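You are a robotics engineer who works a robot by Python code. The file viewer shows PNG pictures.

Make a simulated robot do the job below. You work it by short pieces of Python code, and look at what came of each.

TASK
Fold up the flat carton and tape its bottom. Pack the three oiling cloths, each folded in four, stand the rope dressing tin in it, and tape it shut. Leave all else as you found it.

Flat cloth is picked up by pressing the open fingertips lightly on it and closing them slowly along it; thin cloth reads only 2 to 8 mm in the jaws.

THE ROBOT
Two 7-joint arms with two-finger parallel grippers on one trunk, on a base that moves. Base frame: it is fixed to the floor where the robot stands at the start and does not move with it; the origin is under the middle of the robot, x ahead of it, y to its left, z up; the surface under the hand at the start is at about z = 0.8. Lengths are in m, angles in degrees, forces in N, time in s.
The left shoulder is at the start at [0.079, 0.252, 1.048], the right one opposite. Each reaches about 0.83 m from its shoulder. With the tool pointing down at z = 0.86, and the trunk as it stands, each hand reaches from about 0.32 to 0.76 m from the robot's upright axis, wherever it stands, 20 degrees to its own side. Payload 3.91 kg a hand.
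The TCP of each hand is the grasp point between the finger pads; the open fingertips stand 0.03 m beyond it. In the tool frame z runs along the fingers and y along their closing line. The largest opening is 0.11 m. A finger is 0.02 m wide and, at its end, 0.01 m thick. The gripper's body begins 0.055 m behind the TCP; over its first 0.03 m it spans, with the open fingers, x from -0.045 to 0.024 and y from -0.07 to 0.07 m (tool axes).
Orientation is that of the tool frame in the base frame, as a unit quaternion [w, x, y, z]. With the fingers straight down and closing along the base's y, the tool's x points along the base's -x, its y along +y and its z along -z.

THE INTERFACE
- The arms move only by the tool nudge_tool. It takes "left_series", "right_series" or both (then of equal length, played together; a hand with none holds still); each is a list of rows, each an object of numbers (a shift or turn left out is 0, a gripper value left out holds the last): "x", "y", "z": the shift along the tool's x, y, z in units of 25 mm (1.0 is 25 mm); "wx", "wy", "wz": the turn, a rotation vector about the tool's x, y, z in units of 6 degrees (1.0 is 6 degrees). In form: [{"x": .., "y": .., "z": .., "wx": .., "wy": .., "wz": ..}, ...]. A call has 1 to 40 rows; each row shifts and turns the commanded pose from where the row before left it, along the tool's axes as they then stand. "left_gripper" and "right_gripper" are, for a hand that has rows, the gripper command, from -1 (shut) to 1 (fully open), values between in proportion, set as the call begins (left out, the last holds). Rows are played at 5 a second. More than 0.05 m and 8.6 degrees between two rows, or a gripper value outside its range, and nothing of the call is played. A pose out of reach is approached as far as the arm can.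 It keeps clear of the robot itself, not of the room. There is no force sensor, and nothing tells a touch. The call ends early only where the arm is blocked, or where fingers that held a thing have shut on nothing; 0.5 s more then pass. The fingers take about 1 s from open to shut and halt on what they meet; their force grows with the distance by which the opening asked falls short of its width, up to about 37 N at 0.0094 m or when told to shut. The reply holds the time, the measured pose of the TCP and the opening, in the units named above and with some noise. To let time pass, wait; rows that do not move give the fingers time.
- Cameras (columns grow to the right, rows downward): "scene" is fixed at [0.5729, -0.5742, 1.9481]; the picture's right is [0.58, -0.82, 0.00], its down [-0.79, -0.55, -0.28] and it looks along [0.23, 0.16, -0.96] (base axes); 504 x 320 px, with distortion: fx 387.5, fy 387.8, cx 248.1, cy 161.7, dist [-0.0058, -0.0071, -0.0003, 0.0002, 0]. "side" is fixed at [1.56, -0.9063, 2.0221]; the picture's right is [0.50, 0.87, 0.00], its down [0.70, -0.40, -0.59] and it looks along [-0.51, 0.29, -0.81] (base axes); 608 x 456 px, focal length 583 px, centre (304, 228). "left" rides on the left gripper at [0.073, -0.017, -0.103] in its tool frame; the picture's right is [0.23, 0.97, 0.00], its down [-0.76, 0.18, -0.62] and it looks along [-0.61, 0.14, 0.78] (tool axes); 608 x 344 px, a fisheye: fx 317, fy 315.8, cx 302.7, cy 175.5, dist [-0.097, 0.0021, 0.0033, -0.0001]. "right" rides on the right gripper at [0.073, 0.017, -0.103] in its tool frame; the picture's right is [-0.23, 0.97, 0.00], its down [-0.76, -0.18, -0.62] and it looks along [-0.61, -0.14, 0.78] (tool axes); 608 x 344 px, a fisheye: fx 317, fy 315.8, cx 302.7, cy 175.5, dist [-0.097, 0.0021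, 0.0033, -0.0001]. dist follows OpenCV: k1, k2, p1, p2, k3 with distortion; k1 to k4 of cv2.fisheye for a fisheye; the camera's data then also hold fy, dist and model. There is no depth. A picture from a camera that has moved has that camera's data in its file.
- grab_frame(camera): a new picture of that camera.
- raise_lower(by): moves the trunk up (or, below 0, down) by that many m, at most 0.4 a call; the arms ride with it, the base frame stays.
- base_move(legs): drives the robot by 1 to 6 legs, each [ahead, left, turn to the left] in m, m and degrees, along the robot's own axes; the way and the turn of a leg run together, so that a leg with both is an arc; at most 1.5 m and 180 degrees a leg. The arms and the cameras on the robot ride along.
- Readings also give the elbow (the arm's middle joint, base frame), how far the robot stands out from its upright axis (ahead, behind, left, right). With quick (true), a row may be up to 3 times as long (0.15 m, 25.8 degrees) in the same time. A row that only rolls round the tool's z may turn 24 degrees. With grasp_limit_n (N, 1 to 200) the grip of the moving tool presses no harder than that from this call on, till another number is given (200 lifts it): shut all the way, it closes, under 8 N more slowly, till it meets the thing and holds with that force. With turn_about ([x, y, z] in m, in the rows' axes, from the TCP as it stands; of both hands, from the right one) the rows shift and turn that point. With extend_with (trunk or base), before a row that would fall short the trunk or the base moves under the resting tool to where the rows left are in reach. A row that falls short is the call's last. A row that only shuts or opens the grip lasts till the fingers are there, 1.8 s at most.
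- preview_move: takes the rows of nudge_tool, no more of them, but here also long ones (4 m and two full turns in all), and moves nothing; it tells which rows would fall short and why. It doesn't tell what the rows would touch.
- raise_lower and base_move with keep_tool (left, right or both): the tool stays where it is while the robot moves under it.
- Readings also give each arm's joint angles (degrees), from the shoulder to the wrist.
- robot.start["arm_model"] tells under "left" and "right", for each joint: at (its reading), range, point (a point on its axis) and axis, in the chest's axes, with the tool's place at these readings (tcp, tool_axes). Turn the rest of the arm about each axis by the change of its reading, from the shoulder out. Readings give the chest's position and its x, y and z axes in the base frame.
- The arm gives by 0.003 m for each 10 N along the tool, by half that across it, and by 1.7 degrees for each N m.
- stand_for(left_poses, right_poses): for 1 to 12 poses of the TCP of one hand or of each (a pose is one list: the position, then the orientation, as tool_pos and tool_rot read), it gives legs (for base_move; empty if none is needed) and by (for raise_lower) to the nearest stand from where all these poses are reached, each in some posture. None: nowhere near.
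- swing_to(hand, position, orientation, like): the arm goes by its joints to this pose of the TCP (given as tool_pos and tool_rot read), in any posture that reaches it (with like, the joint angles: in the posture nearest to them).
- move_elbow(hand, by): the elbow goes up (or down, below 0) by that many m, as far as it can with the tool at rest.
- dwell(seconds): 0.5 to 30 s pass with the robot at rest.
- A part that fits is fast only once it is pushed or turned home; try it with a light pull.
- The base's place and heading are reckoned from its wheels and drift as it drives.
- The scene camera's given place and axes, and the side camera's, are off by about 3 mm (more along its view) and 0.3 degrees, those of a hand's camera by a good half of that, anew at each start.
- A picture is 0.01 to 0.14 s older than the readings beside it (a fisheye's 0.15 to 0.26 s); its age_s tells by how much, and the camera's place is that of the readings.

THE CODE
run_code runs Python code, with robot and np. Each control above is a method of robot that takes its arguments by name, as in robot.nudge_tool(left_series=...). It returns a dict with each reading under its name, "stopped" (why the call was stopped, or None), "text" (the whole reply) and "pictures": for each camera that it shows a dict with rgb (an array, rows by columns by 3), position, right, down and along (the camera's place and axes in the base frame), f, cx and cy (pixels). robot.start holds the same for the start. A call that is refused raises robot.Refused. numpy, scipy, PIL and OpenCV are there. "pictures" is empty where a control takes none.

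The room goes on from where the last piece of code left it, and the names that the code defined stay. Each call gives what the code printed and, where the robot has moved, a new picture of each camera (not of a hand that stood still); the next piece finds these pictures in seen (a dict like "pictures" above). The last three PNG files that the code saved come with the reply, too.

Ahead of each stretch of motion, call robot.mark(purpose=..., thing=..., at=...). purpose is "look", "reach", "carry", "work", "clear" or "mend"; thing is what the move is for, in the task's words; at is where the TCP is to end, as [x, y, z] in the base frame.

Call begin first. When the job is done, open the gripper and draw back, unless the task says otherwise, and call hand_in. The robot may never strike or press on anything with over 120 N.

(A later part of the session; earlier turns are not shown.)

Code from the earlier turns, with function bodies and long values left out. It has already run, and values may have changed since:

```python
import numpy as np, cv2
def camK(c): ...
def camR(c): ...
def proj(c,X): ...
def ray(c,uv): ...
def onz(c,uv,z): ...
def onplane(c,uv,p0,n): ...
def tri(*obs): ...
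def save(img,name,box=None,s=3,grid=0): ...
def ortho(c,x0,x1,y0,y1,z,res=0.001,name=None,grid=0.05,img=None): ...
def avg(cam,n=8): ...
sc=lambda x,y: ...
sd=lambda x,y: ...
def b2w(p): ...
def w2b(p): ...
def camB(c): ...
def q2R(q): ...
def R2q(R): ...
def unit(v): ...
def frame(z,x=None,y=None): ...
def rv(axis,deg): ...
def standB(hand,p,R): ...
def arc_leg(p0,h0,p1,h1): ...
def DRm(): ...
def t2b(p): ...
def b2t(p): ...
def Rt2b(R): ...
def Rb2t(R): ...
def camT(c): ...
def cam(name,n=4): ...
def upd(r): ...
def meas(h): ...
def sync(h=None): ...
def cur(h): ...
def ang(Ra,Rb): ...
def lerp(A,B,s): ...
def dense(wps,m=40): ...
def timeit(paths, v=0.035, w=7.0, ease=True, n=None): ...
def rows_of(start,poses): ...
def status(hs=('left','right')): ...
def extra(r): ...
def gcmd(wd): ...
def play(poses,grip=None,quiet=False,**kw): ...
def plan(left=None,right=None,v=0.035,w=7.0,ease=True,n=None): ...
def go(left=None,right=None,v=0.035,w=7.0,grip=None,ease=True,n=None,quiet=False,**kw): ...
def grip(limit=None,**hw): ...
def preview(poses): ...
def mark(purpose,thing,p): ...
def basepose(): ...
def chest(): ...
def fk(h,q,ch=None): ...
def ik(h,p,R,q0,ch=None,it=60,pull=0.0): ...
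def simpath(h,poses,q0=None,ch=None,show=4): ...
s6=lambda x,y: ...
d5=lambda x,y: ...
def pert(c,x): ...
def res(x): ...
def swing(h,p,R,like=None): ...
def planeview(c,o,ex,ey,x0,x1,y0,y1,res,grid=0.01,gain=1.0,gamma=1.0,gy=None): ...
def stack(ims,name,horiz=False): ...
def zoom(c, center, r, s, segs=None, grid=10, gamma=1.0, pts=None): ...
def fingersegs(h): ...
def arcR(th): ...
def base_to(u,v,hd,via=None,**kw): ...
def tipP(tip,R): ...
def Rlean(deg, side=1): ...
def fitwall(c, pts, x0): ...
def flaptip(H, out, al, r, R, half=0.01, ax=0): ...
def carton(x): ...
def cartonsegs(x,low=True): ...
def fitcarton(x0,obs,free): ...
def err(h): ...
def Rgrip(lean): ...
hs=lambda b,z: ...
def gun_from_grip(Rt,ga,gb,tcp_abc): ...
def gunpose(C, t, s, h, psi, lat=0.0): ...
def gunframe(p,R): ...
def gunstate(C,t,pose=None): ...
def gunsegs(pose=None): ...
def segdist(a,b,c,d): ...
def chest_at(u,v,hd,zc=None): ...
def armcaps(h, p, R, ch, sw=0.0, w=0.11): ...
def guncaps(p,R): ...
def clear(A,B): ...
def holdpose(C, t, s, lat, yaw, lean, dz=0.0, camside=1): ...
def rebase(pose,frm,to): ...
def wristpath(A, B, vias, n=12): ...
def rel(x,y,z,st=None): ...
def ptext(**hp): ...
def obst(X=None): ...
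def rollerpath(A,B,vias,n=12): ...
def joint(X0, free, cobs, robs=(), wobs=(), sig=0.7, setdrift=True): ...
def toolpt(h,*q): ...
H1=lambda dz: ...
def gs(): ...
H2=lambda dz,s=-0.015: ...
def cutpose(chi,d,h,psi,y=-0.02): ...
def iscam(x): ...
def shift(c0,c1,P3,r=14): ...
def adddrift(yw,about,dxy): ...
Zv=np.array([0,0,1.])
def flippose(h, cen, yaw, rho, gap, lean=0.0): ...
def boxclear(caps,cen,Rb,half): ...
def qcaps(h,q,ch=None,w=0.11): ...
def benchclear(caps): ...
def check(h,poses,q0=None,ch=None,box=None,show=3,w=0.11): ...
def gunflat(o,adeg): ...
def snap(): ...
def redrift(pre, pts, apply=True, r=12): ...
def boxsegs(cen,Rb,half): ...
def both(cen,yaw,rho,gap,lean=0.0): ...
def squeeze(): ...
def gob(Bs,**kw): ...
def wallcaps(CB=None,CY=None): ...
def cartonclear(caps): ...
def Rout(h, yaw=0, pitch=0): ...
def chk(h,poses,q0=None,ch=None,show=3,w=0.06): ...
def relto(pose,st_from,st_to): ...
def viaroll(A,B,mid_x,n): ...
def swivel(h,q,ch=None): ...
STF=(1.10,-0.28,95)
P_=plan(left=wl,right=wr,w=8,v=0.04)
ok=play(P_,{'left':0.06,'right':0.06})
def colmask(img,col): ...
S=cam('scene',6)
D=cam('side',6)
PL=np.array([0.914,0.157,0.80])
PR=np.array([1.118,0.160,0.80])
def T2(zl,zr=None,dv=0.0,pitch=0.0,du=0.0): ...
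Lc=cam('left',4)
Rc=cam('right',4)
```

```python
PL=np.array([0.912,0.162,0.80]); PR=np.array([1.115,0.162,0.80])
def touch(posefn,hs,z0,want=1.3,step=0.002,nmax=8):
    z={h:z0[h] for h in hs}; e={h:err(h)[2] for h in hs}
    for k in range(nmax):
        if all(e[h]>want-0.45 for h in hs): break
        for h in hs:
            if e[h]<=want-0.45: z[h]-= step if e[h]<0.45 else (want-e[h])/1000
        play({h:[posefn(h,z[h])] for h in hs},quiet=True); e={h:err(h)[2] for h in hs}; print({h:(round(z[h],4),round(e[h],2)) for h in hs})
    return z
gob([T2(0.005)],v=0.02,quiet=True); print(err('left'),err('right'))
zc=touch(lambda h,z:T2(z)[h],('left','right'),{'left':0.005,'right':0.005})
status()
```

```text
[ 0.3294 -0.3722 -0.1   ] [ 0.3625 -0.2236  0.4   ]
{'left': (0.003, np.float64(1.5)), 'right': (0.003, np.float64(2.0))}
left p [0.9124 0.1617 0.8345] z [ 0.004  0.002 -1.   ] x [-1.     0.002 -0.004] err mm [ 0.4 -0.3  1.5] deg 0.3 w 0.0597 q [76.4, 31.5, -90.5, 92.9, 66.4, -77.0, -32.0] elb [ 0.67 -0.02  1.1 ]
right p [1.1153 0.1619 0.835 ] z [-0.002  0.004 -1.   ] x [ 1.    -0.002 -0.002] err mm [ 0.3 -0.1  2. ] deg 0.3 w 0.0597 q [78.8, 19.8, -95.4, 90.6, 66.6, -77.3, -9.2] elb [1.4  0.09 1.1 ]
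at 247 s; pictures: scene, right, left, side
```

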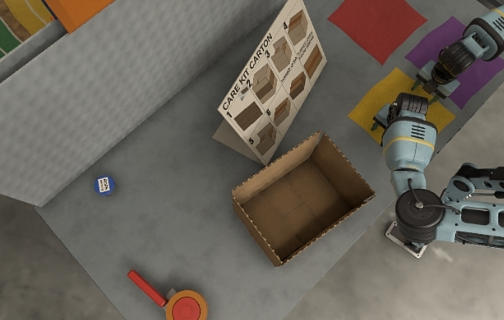

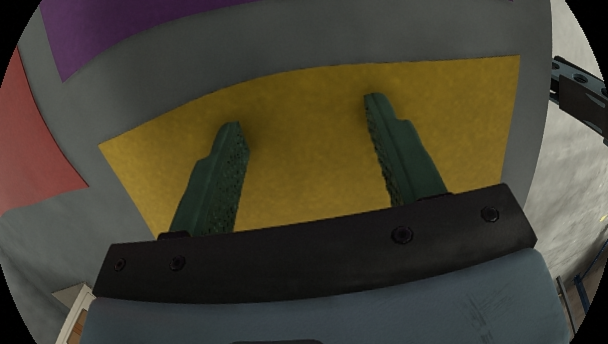

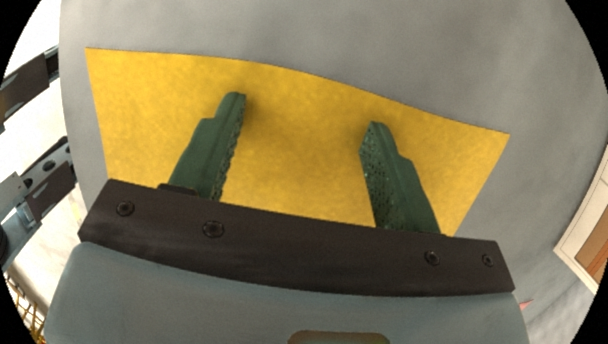

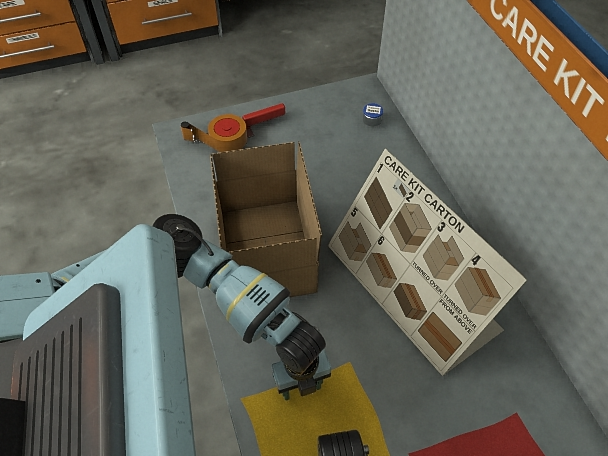

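```python
mark('work','oiling cloth (yellow)',cur('left')[0])
grip(7.5,left=0.0,right=0.0)
```

```text
left p [0.9129 0.162  0.8344] z [-0.     0.002 -1.   ] x [-1.     0.004  0.   ] err mm [0.9 0.  1.4] deg 0.3 w 0.0034 q [76.4, 31.3, -90.5, 92.9, 66.1, -77.2, -32.0] elb [ 0.67 -0.02  1.1 ]
right p [1.1143 0.1619 0.8351] z [-0.006 -0.001 -1.   ] x [ 1.     0.004 -0.006] err mm [-0.7 -0.1  2.1] deg 0.4 w 0.0038 q [78.7, 19.7, -95.2, 90.5, 66.7, -77.2, -9.7] elb [1.4  0.09 1.1 ]
at 251 s; pictures: scene, right, left, side
```

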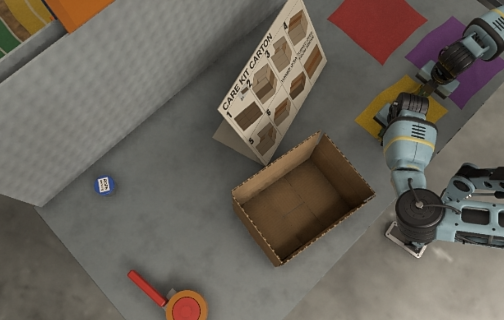

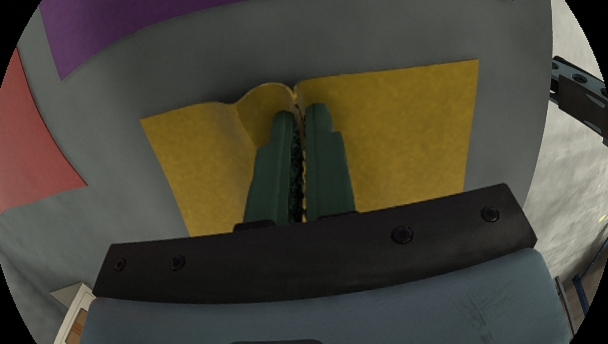

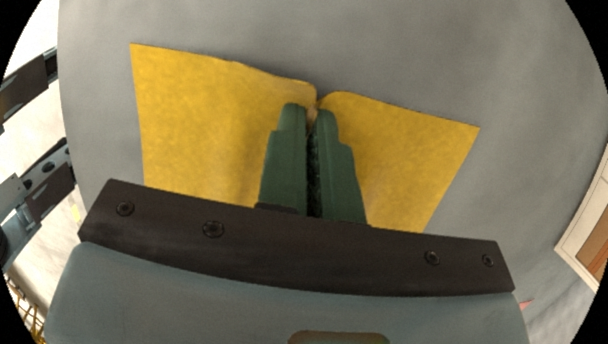

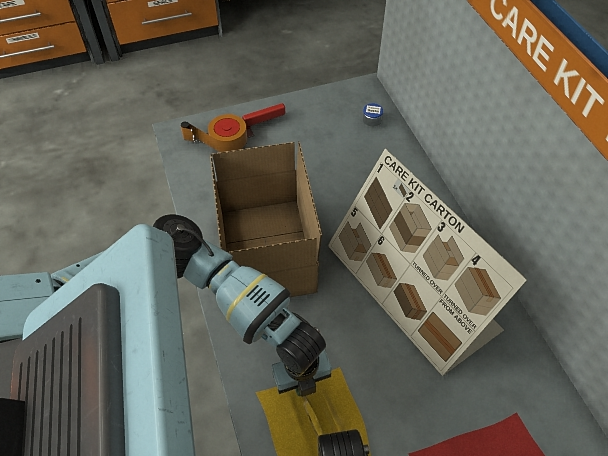

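```python
mark('work','oiling cloth (yellow)',T2(0.02,dv=-0.02,pitch=40)['left'][0])
gob([T2(0.04,dv=0.005),T2(0.10,dv=0.04),T2(0.125,dv=0.085)],v=0.022)
D=cam('side',4); S=cam('scene',4)
stack([zoom(S,[1.01,0.24,0.86],60,6),zoom(D,[0.98,0.24,0.86],60,6)],'a.png',True)
```

```text
left p [0.9127 0.2469 0.9547] z [ 0.004 -0.002 -1.   ] x [-1.     0.006 -0.004] err mm [ 0.7 -0.1 -0.3] deg 0.4 w 0.0034 q [88.4, 25.4, -83.7, 80.3, 77.4, -87.7, -42.1] elb [0.7  0.02 1.16]
right p [1.1148 0.2467 0.9551] z [-0.006 -0.001 -1.   ] x [ 1.     0.002 -0.006] err mm [-0.2 -0.3  0.1] deg 0.4 w 0.0038 q [90.2, 17.9, -87.3, 80.6, 78.4, -86.6, -21.2] elb [1.39 0.11 1.17]
at 255 s; pictures: scene, right, left, side, a.png
```

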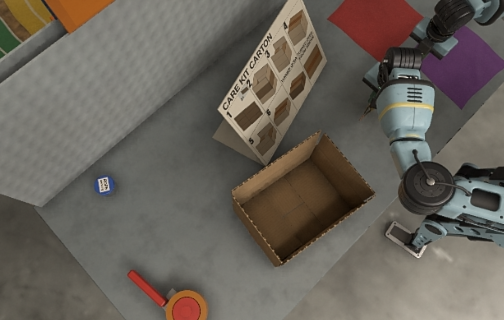

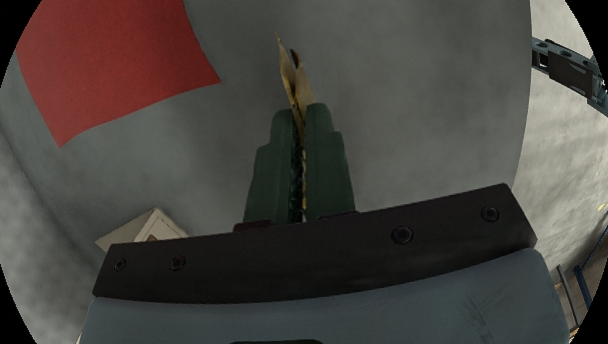

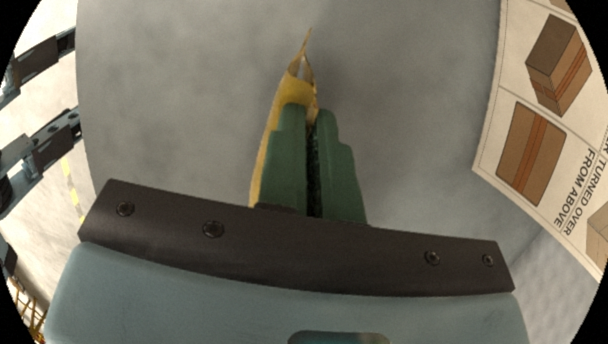

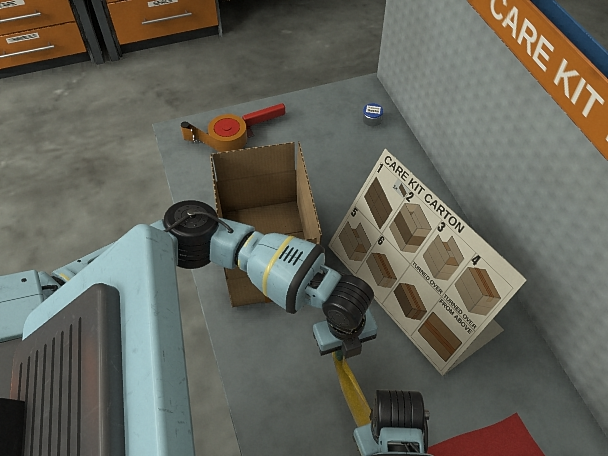

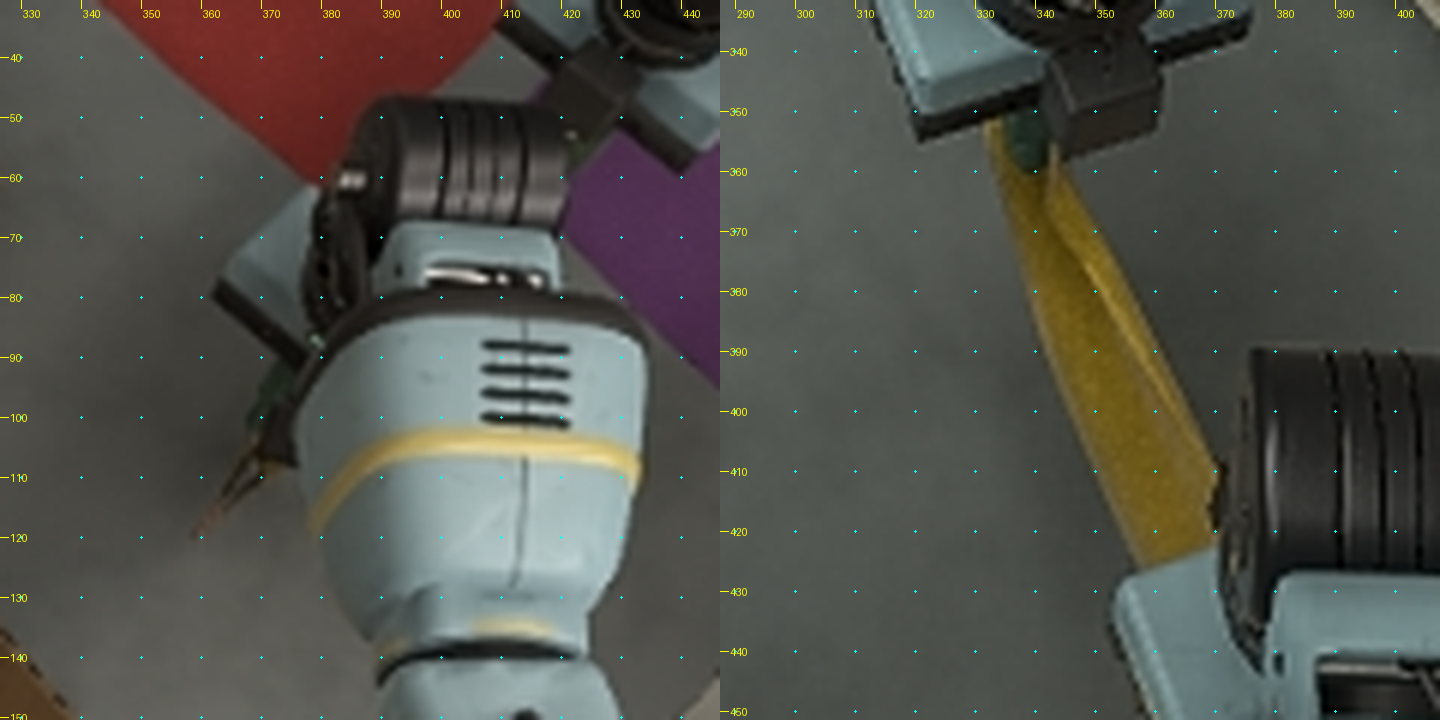

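```python
lay=[T2(0.10,dv=0.072,pitch=4),T2(0.066,dv=0.042,pitch=15),T2(0.036,dv=0.005,pitch=28),T2(0.019,dv=-0.028,pitch=40)]
P_=plan(left=[b['left'] for b in lay],right=[b['right'] for b in lay],v=0.016,w=5)
chk('left',P_['left'],w=0.004); preview(P_)
play(P_)
D=cam('side',4); S=cam('scene',4)
stack([zoom(S,[1.01,0.2,0.81],60,6),zoom(D,[0.98,0.2,0.81],60,6)],'a.png',True)
```

```text
l 0 [ 89.  26. -86.  82.  77. -85. -40.] card 0.196 bench 0.119 (np.float64(0.078), 'N', 0) elb [0.7  0.02 1.17] 
l 3 [ 86.  32. -90.  94.  67. -78. -31.] card 0.211 bench 0.083 (np.float64(0.061), 'N', 1) elb [ 0.67 -0.    1.15] 
l 6 [ 80.  37. -92. 106.  50. -73. -20.] card 0.228 bench 0.054 (np.float64(0.045), 'N', 1) elb [ 0.65 -0.03  1.13] 
l 9 [ 72.  41. -94. 116.  28. -72.  -9.] card 0.254 bench 0.028 (np.float64(0.047), 'N', 2) elb [ 0.63 -0.06  1.1 ] 
l 12 [ 62.  43. -94. 121.   6. -74.  -3.] card 0.281 bench 0.012 (np.float64(0.076), 'R', 2) elb [ 0.63 -0.09  1.06] 
every row is in reach
left p [0.9122 0.1141 0.8417] z [ 0.005  0.643 -0.765] x [-1.     0.004 -0.003] err mm [ 0.2 -0.6 -0.3] deg 0.3 w 0.003 q [66.1, 42.7, -99.2, 121.3, 6.7, -73.3, 0.6] elb [ 0.63 -0.08  1.07]
right p [1.115  0.1141 0.8427] z [-0.006  0.643 -0.766] x [ 1.     0.003 -0.005] err mm [ 0.  -0.7  0.7] deg 0.3 w 0.0038 q [76.5, 18.0, -112.0, 113.7, 16.8, -91.8, 25.9] elb [1.4  0.08 1.08]
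at 258 s; pictures: scene, right, left, side, a.png
```

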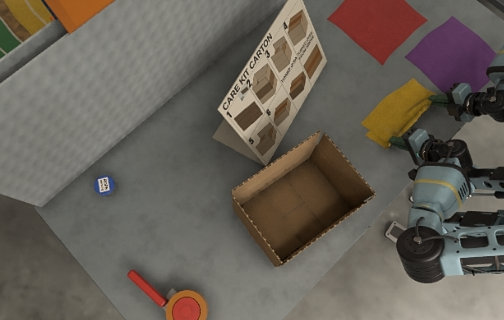

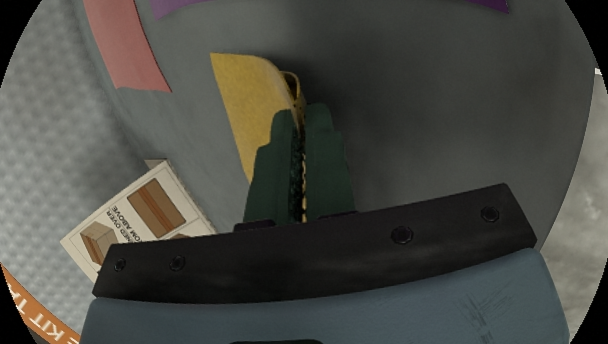

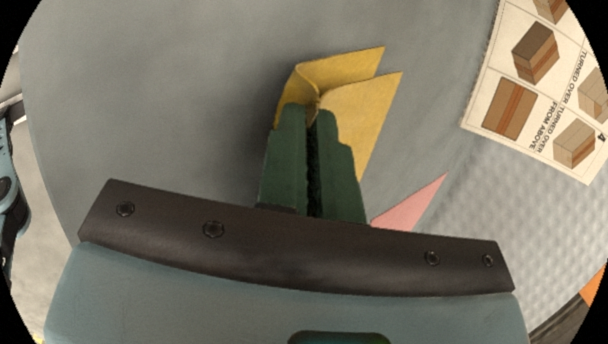

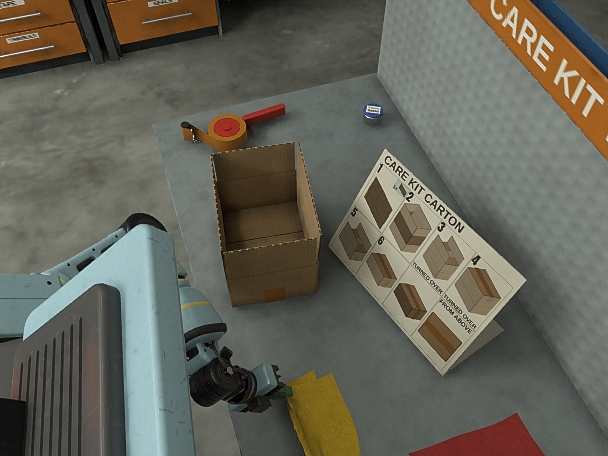

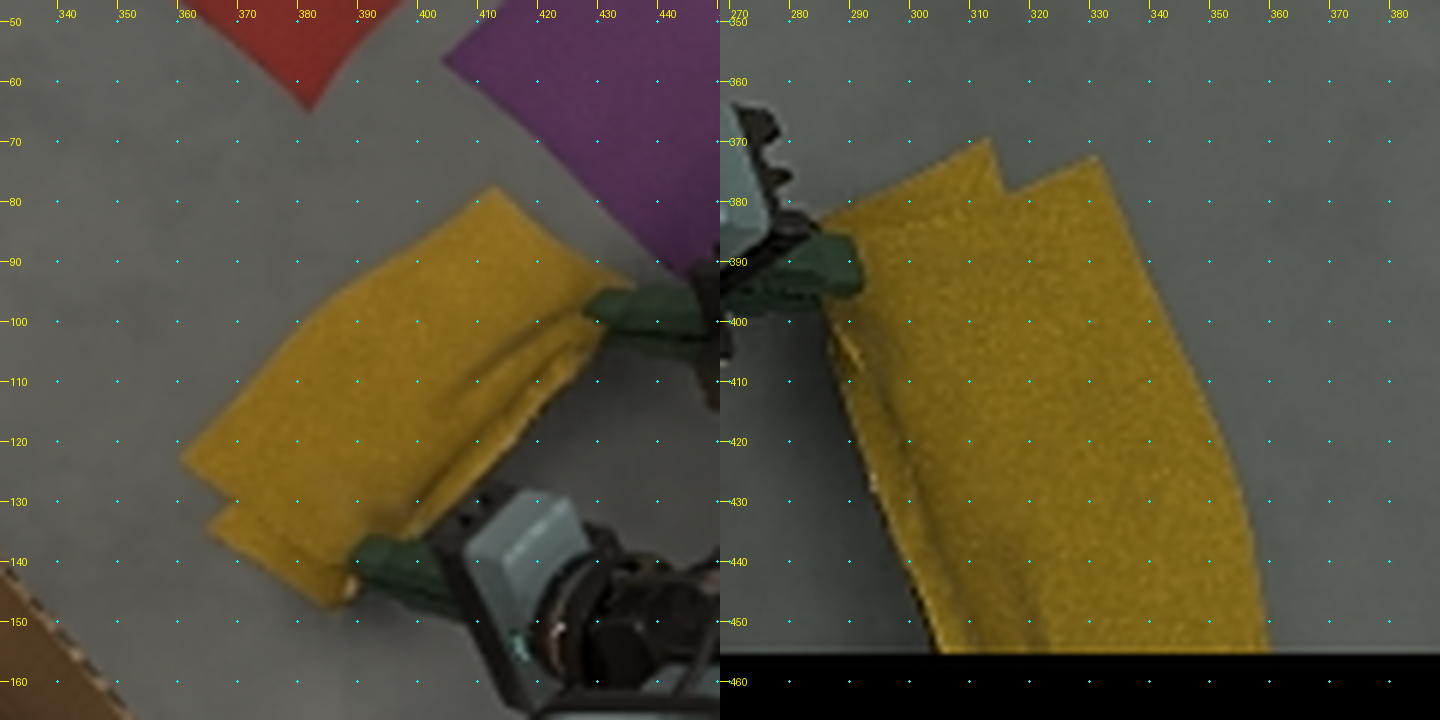

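```python
Lc=cam('left',4); Rc=cam('right',4)
def camat(c,h,pose):
    p,R=meas(h); Q=pose[1]@R.T; c=dict(c); c['position']=pose[0]+Q@(c['position']-p)
    for k in('right','down','along'): c[k]=Q@c[k]
    return c
for h,c,prs in(('left',Lc,[((86,47),(131,43)),((510,134),(479,127))]),('right',Rc,[((519,56),(478,60)),((100,145),(141,119))])):
    k=camat(c,h,T2(0.0045)[h])
    for a,b in prs: print(h,onz(k,a,0.804),onz(k,b,0.804))
stack([ortho(c,0.85,1.19,0.05,0.30,0.803,0.0005,grid=0.02) for c in(S,D)],'a.png',True)
stack([zoom(Lc,(320,100),(110,80),4,None,20),zoom(Rc,(280,100),(110,80),4,None,20)],'b.png',True)
```

```text
left [0.8851 0.0377 0.804 ] [0.8829 0.0698 0.804 ]
left [0.8847 0.2835 0.804 ] [0.8882 0.257  0.804 ]
right [1.1376 0.0371 0.804 ] [1.1358 0.067  0.804 ]
right [1.1353 0.2835 0.804 ] [1.1412 0.2438 0.804 ]
at 258 s; pictures: a.png, b.png
```

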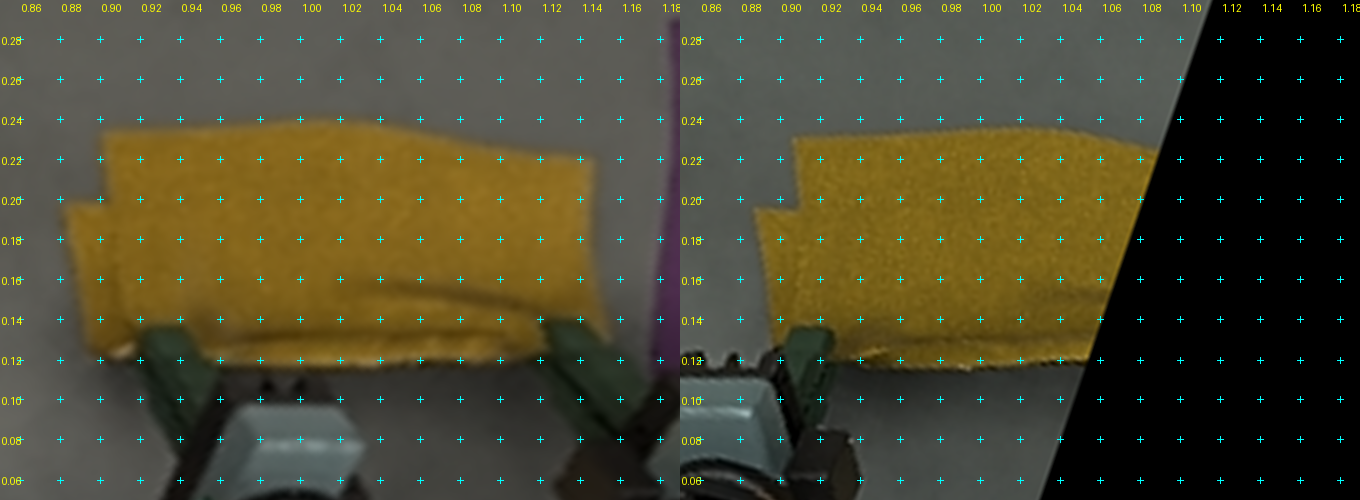

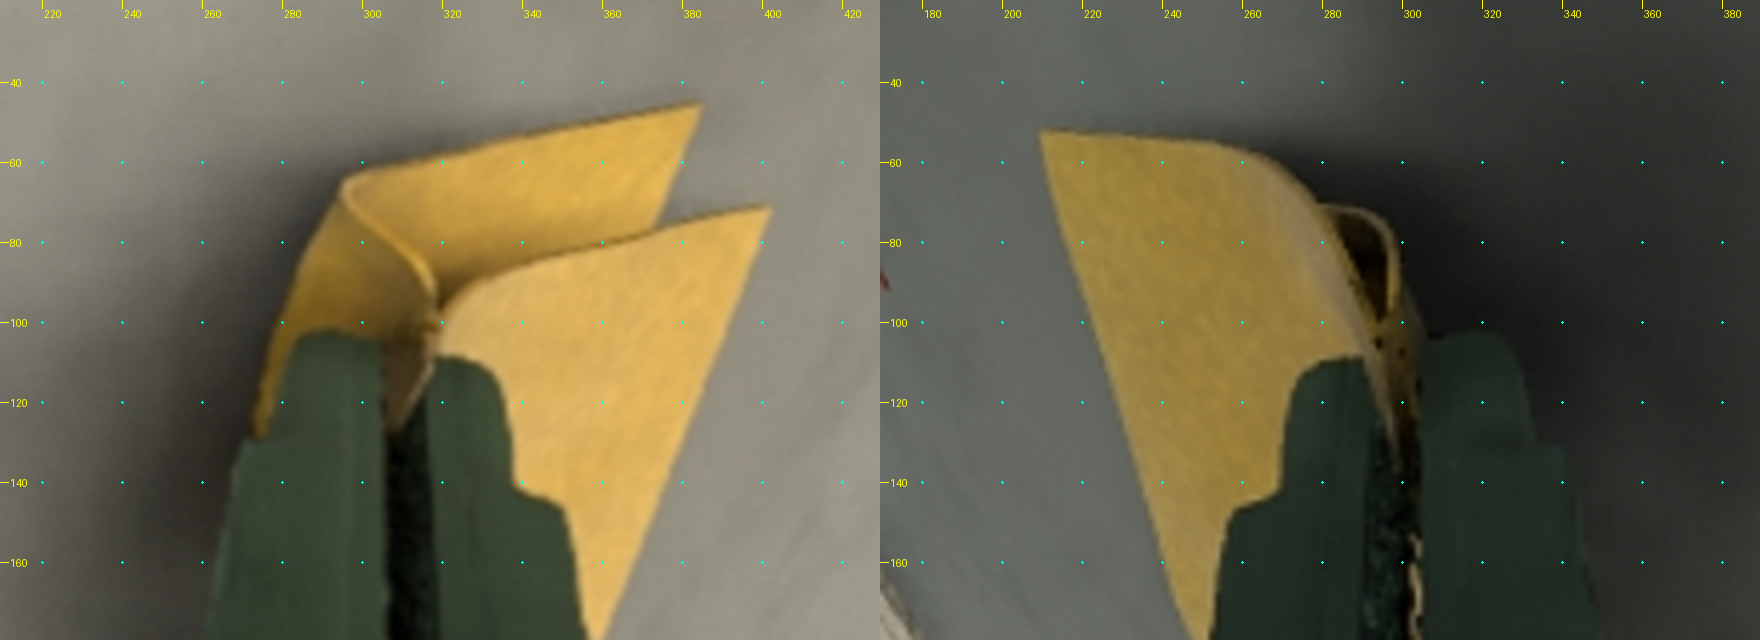

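```python
lay=[T2(0.020,dv=-0.060,pitch=40)]
P_=plan(left=[b['left'] for b in lay],right=[b['right'] for b in lay],v=0.012,w=5); preview(P_)
play(P_)
D=cam('side',4); S=cam('scene',4);Lc=cam('left',4); Rc=cam('right',4)
stack([ortho(c,0.85,1.19,0.03,0.28,0.803,0.0005,grid=0.02) for c in(S,D)],'a.png',True)
```

```text
every row is in reach
left p [0.9124 0.0827 0.843 ] z [ 0.004  0.643 -0.766] x [-1.     0.005 -0.001] err mm [0.4 0.  0. ] deg 0.3 w 0.003 q [63.5, 44.3, -100.2, 126.1, 3.1, -76.8, 2.0] elb [ 0.62 -0.1   1.07]
right p [1.1151 0.082  0.843 ] z [-0.004  0.641 -0.767] x [ 1.     0.005 -0.002] err mm [ 0.1 -0.7  0. ] deg 0.3 w 0.0038 q [74.3, 17.0, -112.8, 117.3, 15.0, -96.8, 28.0] elb [1.39 0.07 1.07]
at 259 s; pictures: scene, right, left, side, a.png
```

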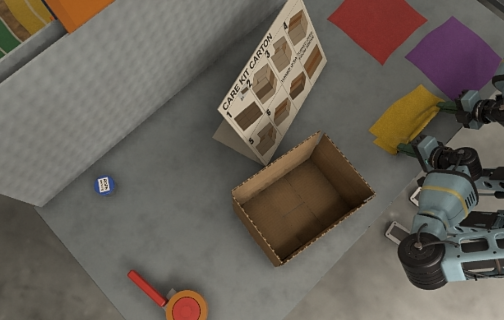

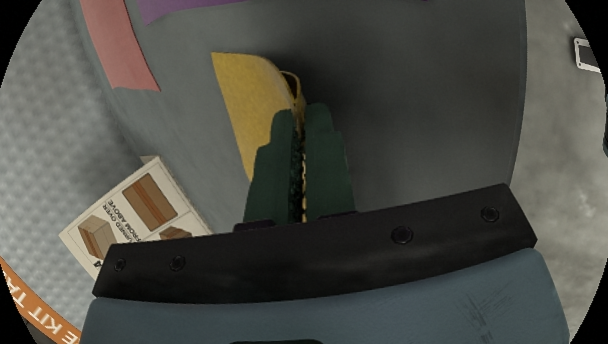

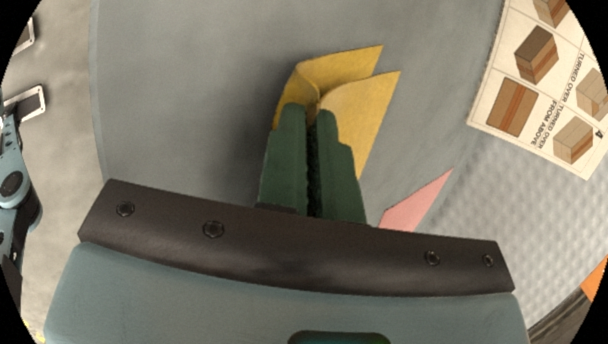

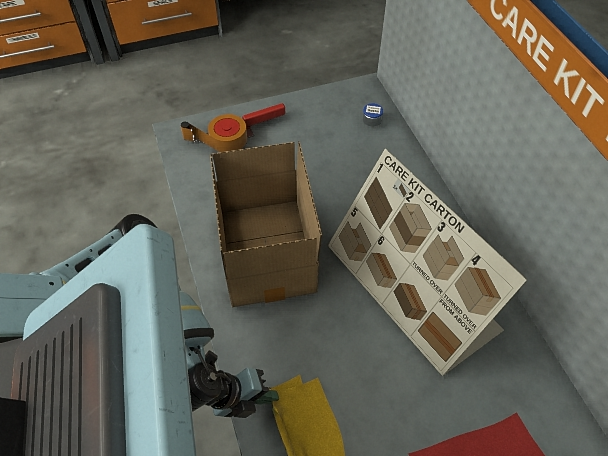

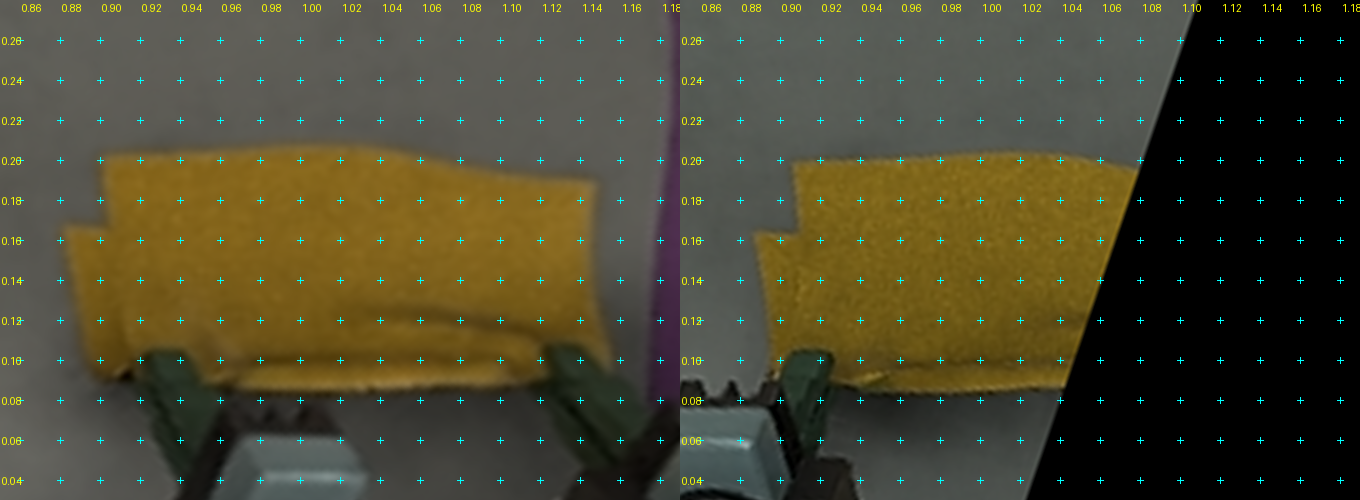

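```python
mark('mend','oiling cloth (yellow)',T2(0.02,dv=-0.05,pitch=35)['left'][0])
gob([T2(0.075,dv=-0.025,pitch=25),T2(0.12,dv=0.04,pitch=8),T2(0.12,dv=0.135,pitch=0)],v=0.025,w=6)
D=cam('side',4); S=cam('scene',4);Lc=cam('left',4); Rc=cam('right',4)
stack([zoom(Lc,(300,80),(80,80),5,None,20),zoom(Rc,(300,80),(80,80),5,None,20)],'a.png',True)
stack([zoom(S,[0.93,0.29,0.86],35,10),zoom(D,[0.98,0.29,0.86],55,6)],'b.png',True)
```

```text
left p [0.9121 0.2967 0.9499] z [ 0.003  0.006 -1.   ] x [-1.     0.    -0.003] err mm [ 0.1 -0.3 -0.1] deg 0.4 w 0.003 q [89.3, 17.9, -83.2, 63.1, 77.3, -86.2, -51.3] elb [0.74 0.04 1.17]
right p [1.1142 0.2965 0.9496] z [ 0.002  0.    -1.   ] x [ 1.    -0.002  0.002] err mm [-0.8 -0.5 -0.4] deg 0.2 w 0.0038 q [90.1, 12.4, -85.9, 64.7, 78.1, -86.0, -31.5] elb [1.36 0.11 1.17]
at 263 s; pictures: scene, right, left, side, a.png, b.png
```

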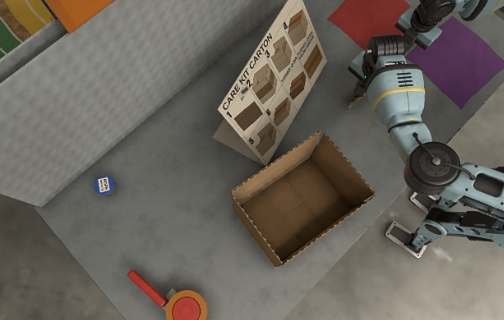

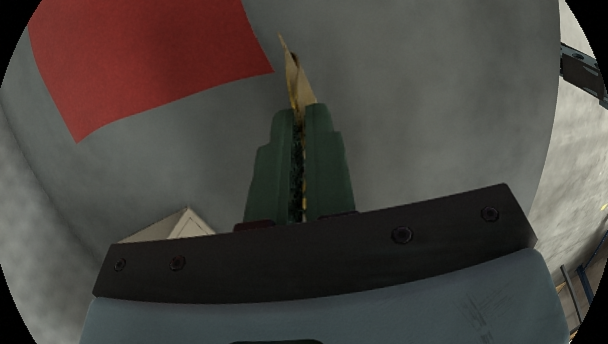

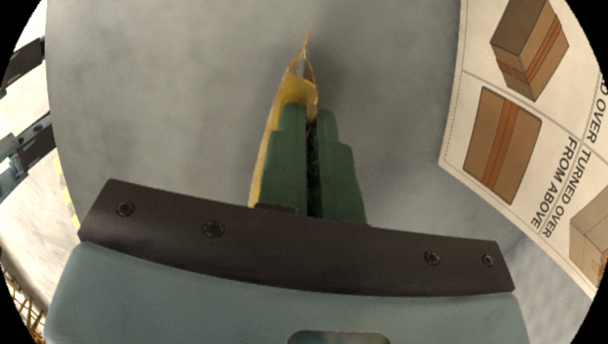

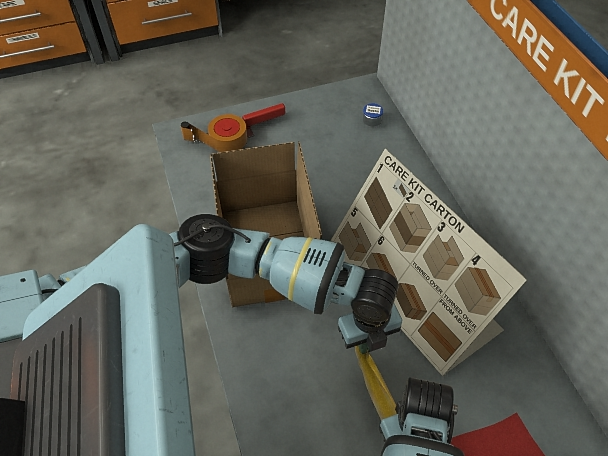

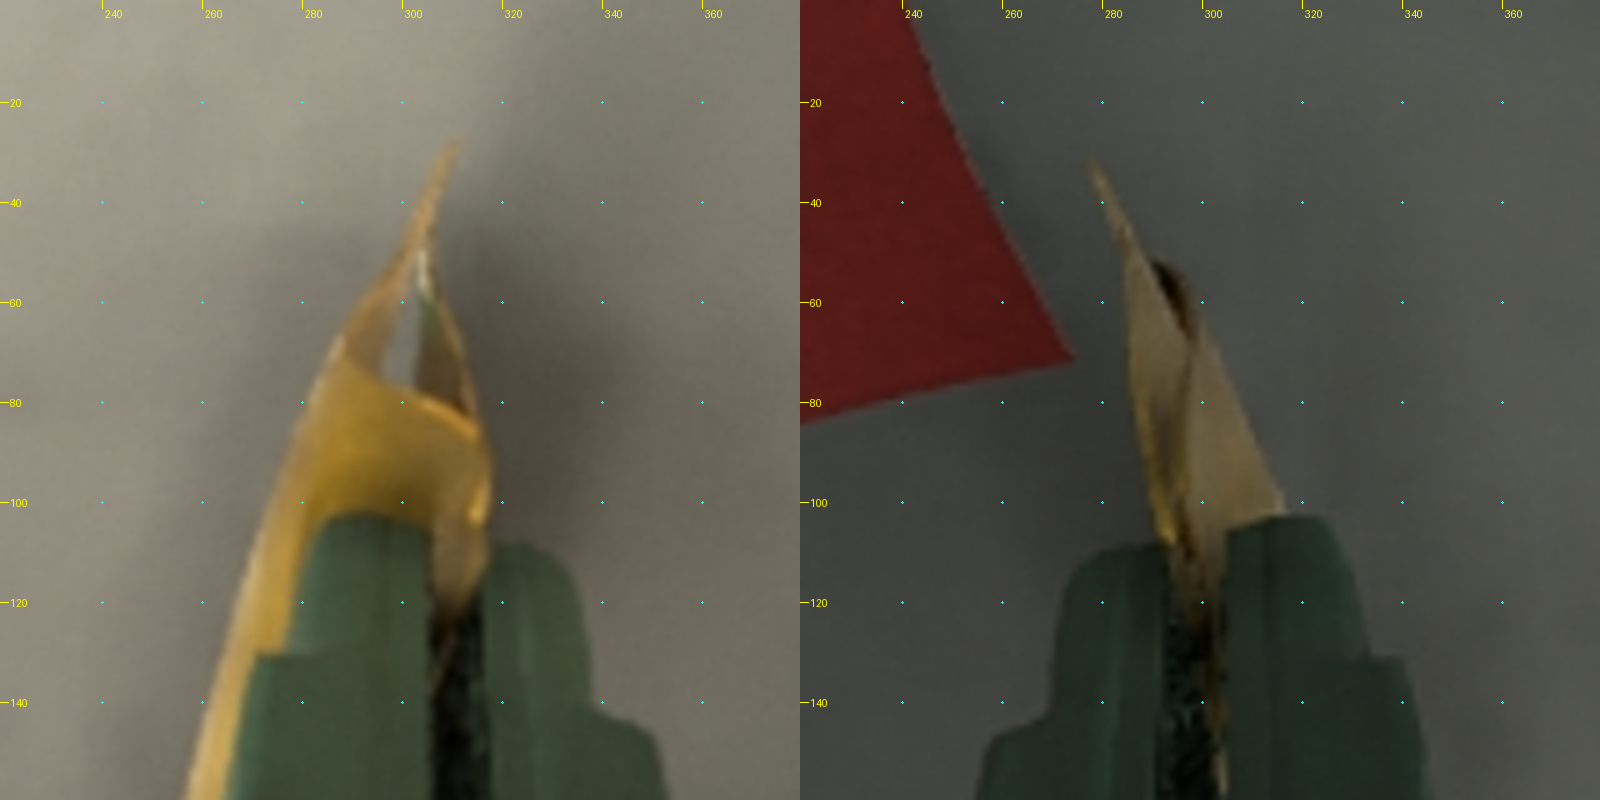

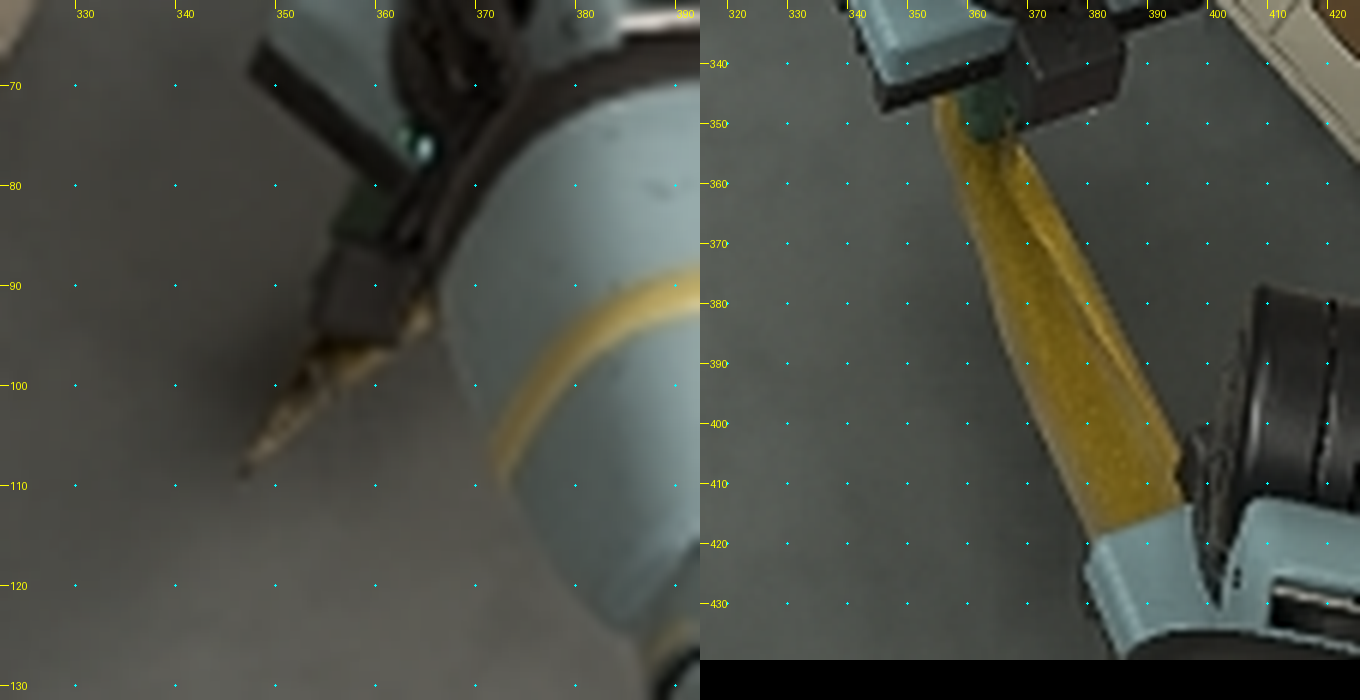

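```python
lay=[T2(0.118,dv=-0.07),T2(0.108,dv=-0.092),T2(0.098,dv=-0.075,pitch=-2),T2(0.076,dv=-0.04,pitch=-6),T2(0.046,dv=0.0,pitch=-12),T2(0.026,dv=0.033,pitch=-17),T2(0.016,dv=0.05,pitch=-20)]
mark('mend','oiling cloth (yellow)',lay[-1]['left'][0])
Pa=plan(left=[b['left'] for b in lay[:2]],right=[b['right'] for b in lay[:2]],v=0.028,w=5)
P_=plan(left=[b['left'] for b in lay],right=[b['right'] for b in lay],v=0.016,w=5)
chk('left',P_['left'],w=0.004,show=6); preview(P_)
play(Pa,quiet=True)
gob(lay[2:],v=0.014,w=5)
D=cam('side',4); S=cam('scene',4);Lc=cam('left',4); Rc=cam('right',4)
stack([ortho(c,0.85,1.19,0.03,0.28,0.803,0.0005,grid=0.02) for c in(Lc,Rc)],'a.png',True)
stack([ortho(c,0.85,1.19,0.03,0.28,0.803,0.0005,grid=0.02) for c in(S,D)],'b.png',True)
```

```text
l 0 [ 90.  19. -85.  66.  79. -86. -50.] card 0.156 bench 0.120 (np.float64(0.087), 'N', 0) elb [0.74 0.04 1.17] 
l 6 [ 93.  32. -93.  95.  81. -82. -32.] card 0.234 bench 0.119 (np.float64(0.091), 'N', 1) elb [0.67 0.01 1.19] 
l 12 [ 94.  40. -98. 117.  78. -81. -18.] card 0.312 bench 0.118 (np.float64(0.087), 'N', 2) elb [ 0.63 -0.02  1.19] 
l 18 [ 90.  35. -98. 105.  81. -80. -26.] card 0.264 bench 0.076 (np.float64(0.067), 'N', 2) elb [ 0.65 -0.01  1.17] 
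l 24 [ 86.  20. -98.  67.  91. -84. -48.] card 0.156 bench 0.024 (np.float64(0.062), 'N', 0) elb [0.73 0.03 1.14] 
l 26 [ 85.  14. -98.  53.  94. -86. -57.] card 0.129 bench 0.013 (np.float64(0.075), 'N', 0) elb [0.77 0.04 1.13] 
every row is in reach
left p [0.9121 0.2214 0.8444] z [ 0.002 -0.338 -0.941] x [-1.     0.002 -0.003] err mm [ 0.1 -0.8  0.2] deg 0.3 w 0.003 q [80.3, 14.2, -87.7, 53.7, 85.4, -90.8, -56.3] elb [0.77 0.03 1.11]
right p [1.1141 0.2211 0.8446] z [-0.    -0.342 -0.94 ] x [ 1.     0.003 -0.001] err mm [-0.9 -1.2  0.4] deg 0.2 w 0.0038 q [79.3, 8.6, -87.4, 55.2, 87.3, -88.2, -37.8] elb [1.34 0.09 1.11]
at 269 s; pictures: scene, right, left, side, a.png, b.png
```

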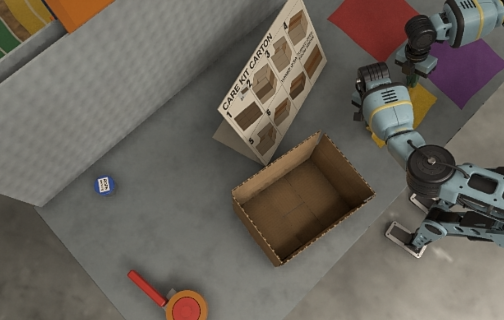

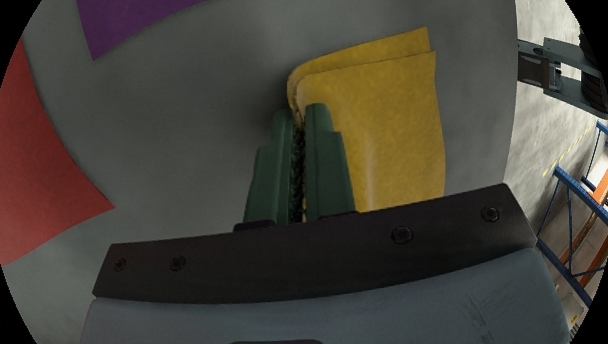

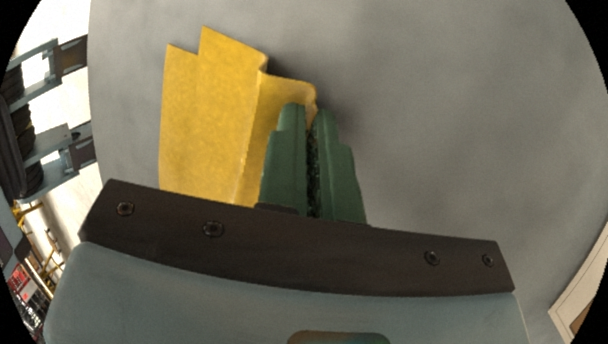

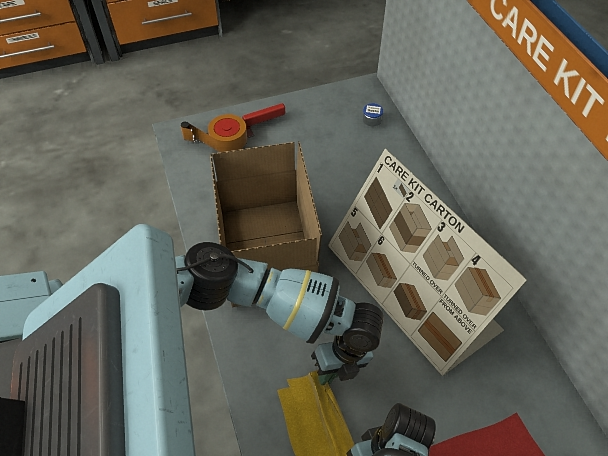

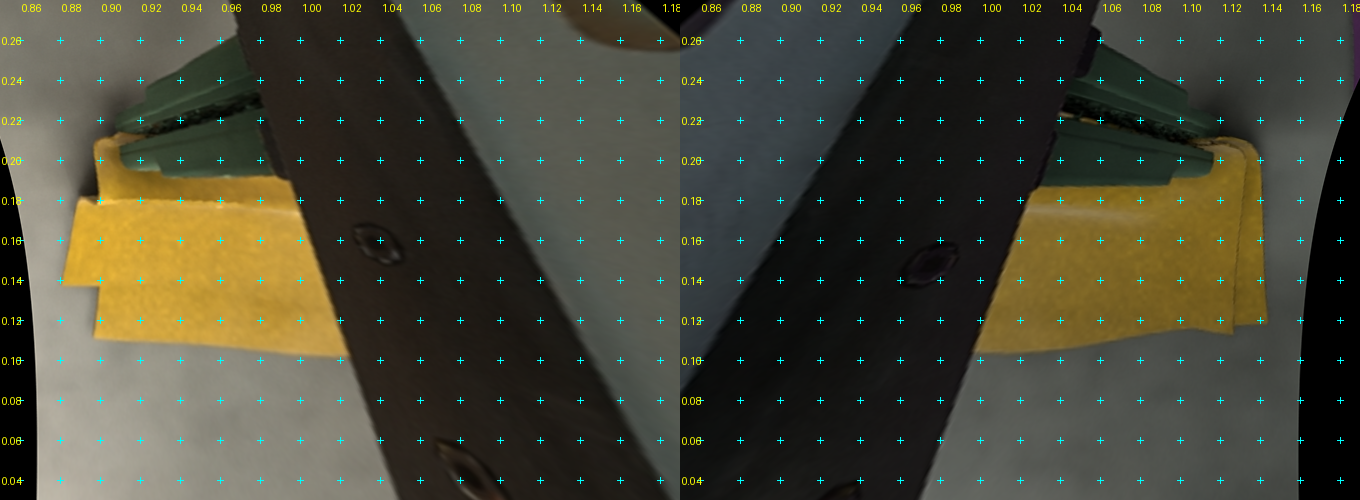

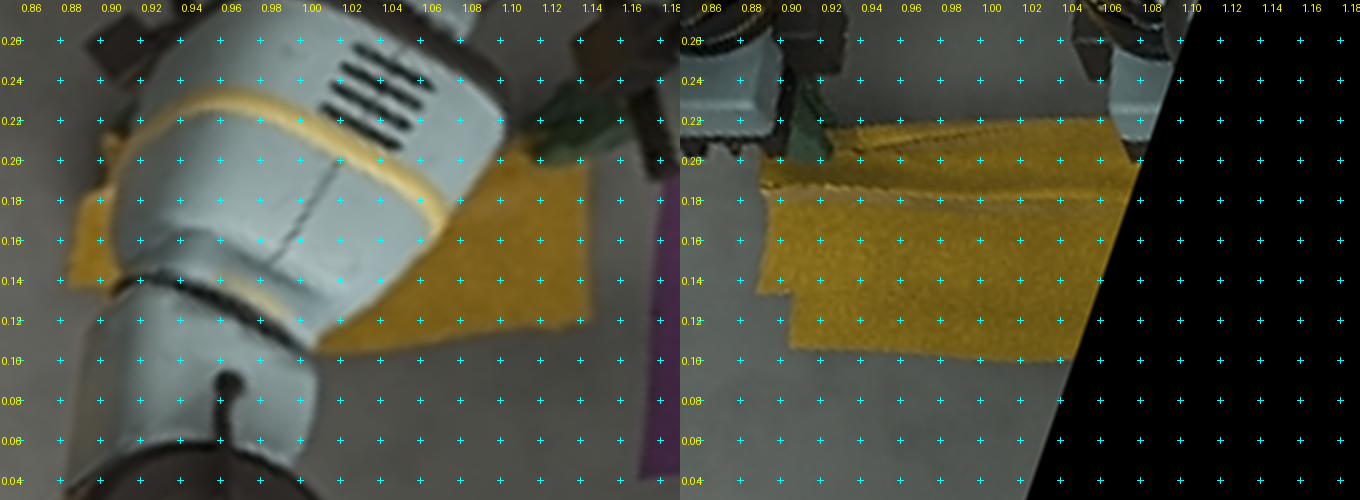

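```python
mark('clear','oiling cloth (yellow)',T2(0.10,dv=0.04)['left'][0])
b=lay[-1]; 
play({h:[b[h]]*2 for h in b},{'left':0.028,'right':0.028},quiet=True,grasp_limit_n=200)
gob([T2(0.045,dv=0.066,pitch=-18),T2(0.09,dv=0.06,pitch=-8)],v=0.02,w=5)
D=cam('side',4); S=cam('scene',4);Lc=cam('left',4); Rc=cam('right',4)
stack([ortho(c,0.85,1.19,0.05,0.30,0.805,0.0005,grid=0.02) for c in(Lc,Rc)],'a.png',True)
stack([ortho(c,0.85,1.19,0.05,0.30,0.805,0.0005,grid=0.02) for c in(S,D)],'b.png',True)
```

```text
left p [0.9125 0.2257 0.9198] z [-0.002 -0.138 -0.99 ] x [-1.     0.001  0.002] err mm [ 0.5 -0.5  0.1] deg 0.1 w 0.0281 q [86.7, 24.0, -86.6, 76.6, 82.0, -88.9, -43.7] elb [0.71 0.02 1.15]
right p [1.1145 0.2254 0.9191] z [-0.002 -0.142 -0.99 ] x [ 1.     0.001 -0.002] err mm [-0.5 -0.7 -0.6] deg 0.2 w 0.0277 q [86.6, 16.5, -87.6, 76.7, 82.7, -87.4, -24.0] elb [1.38 0.1  1.15]
at 272 s; pictures: scene, right, left, side, a.png, b.png
```

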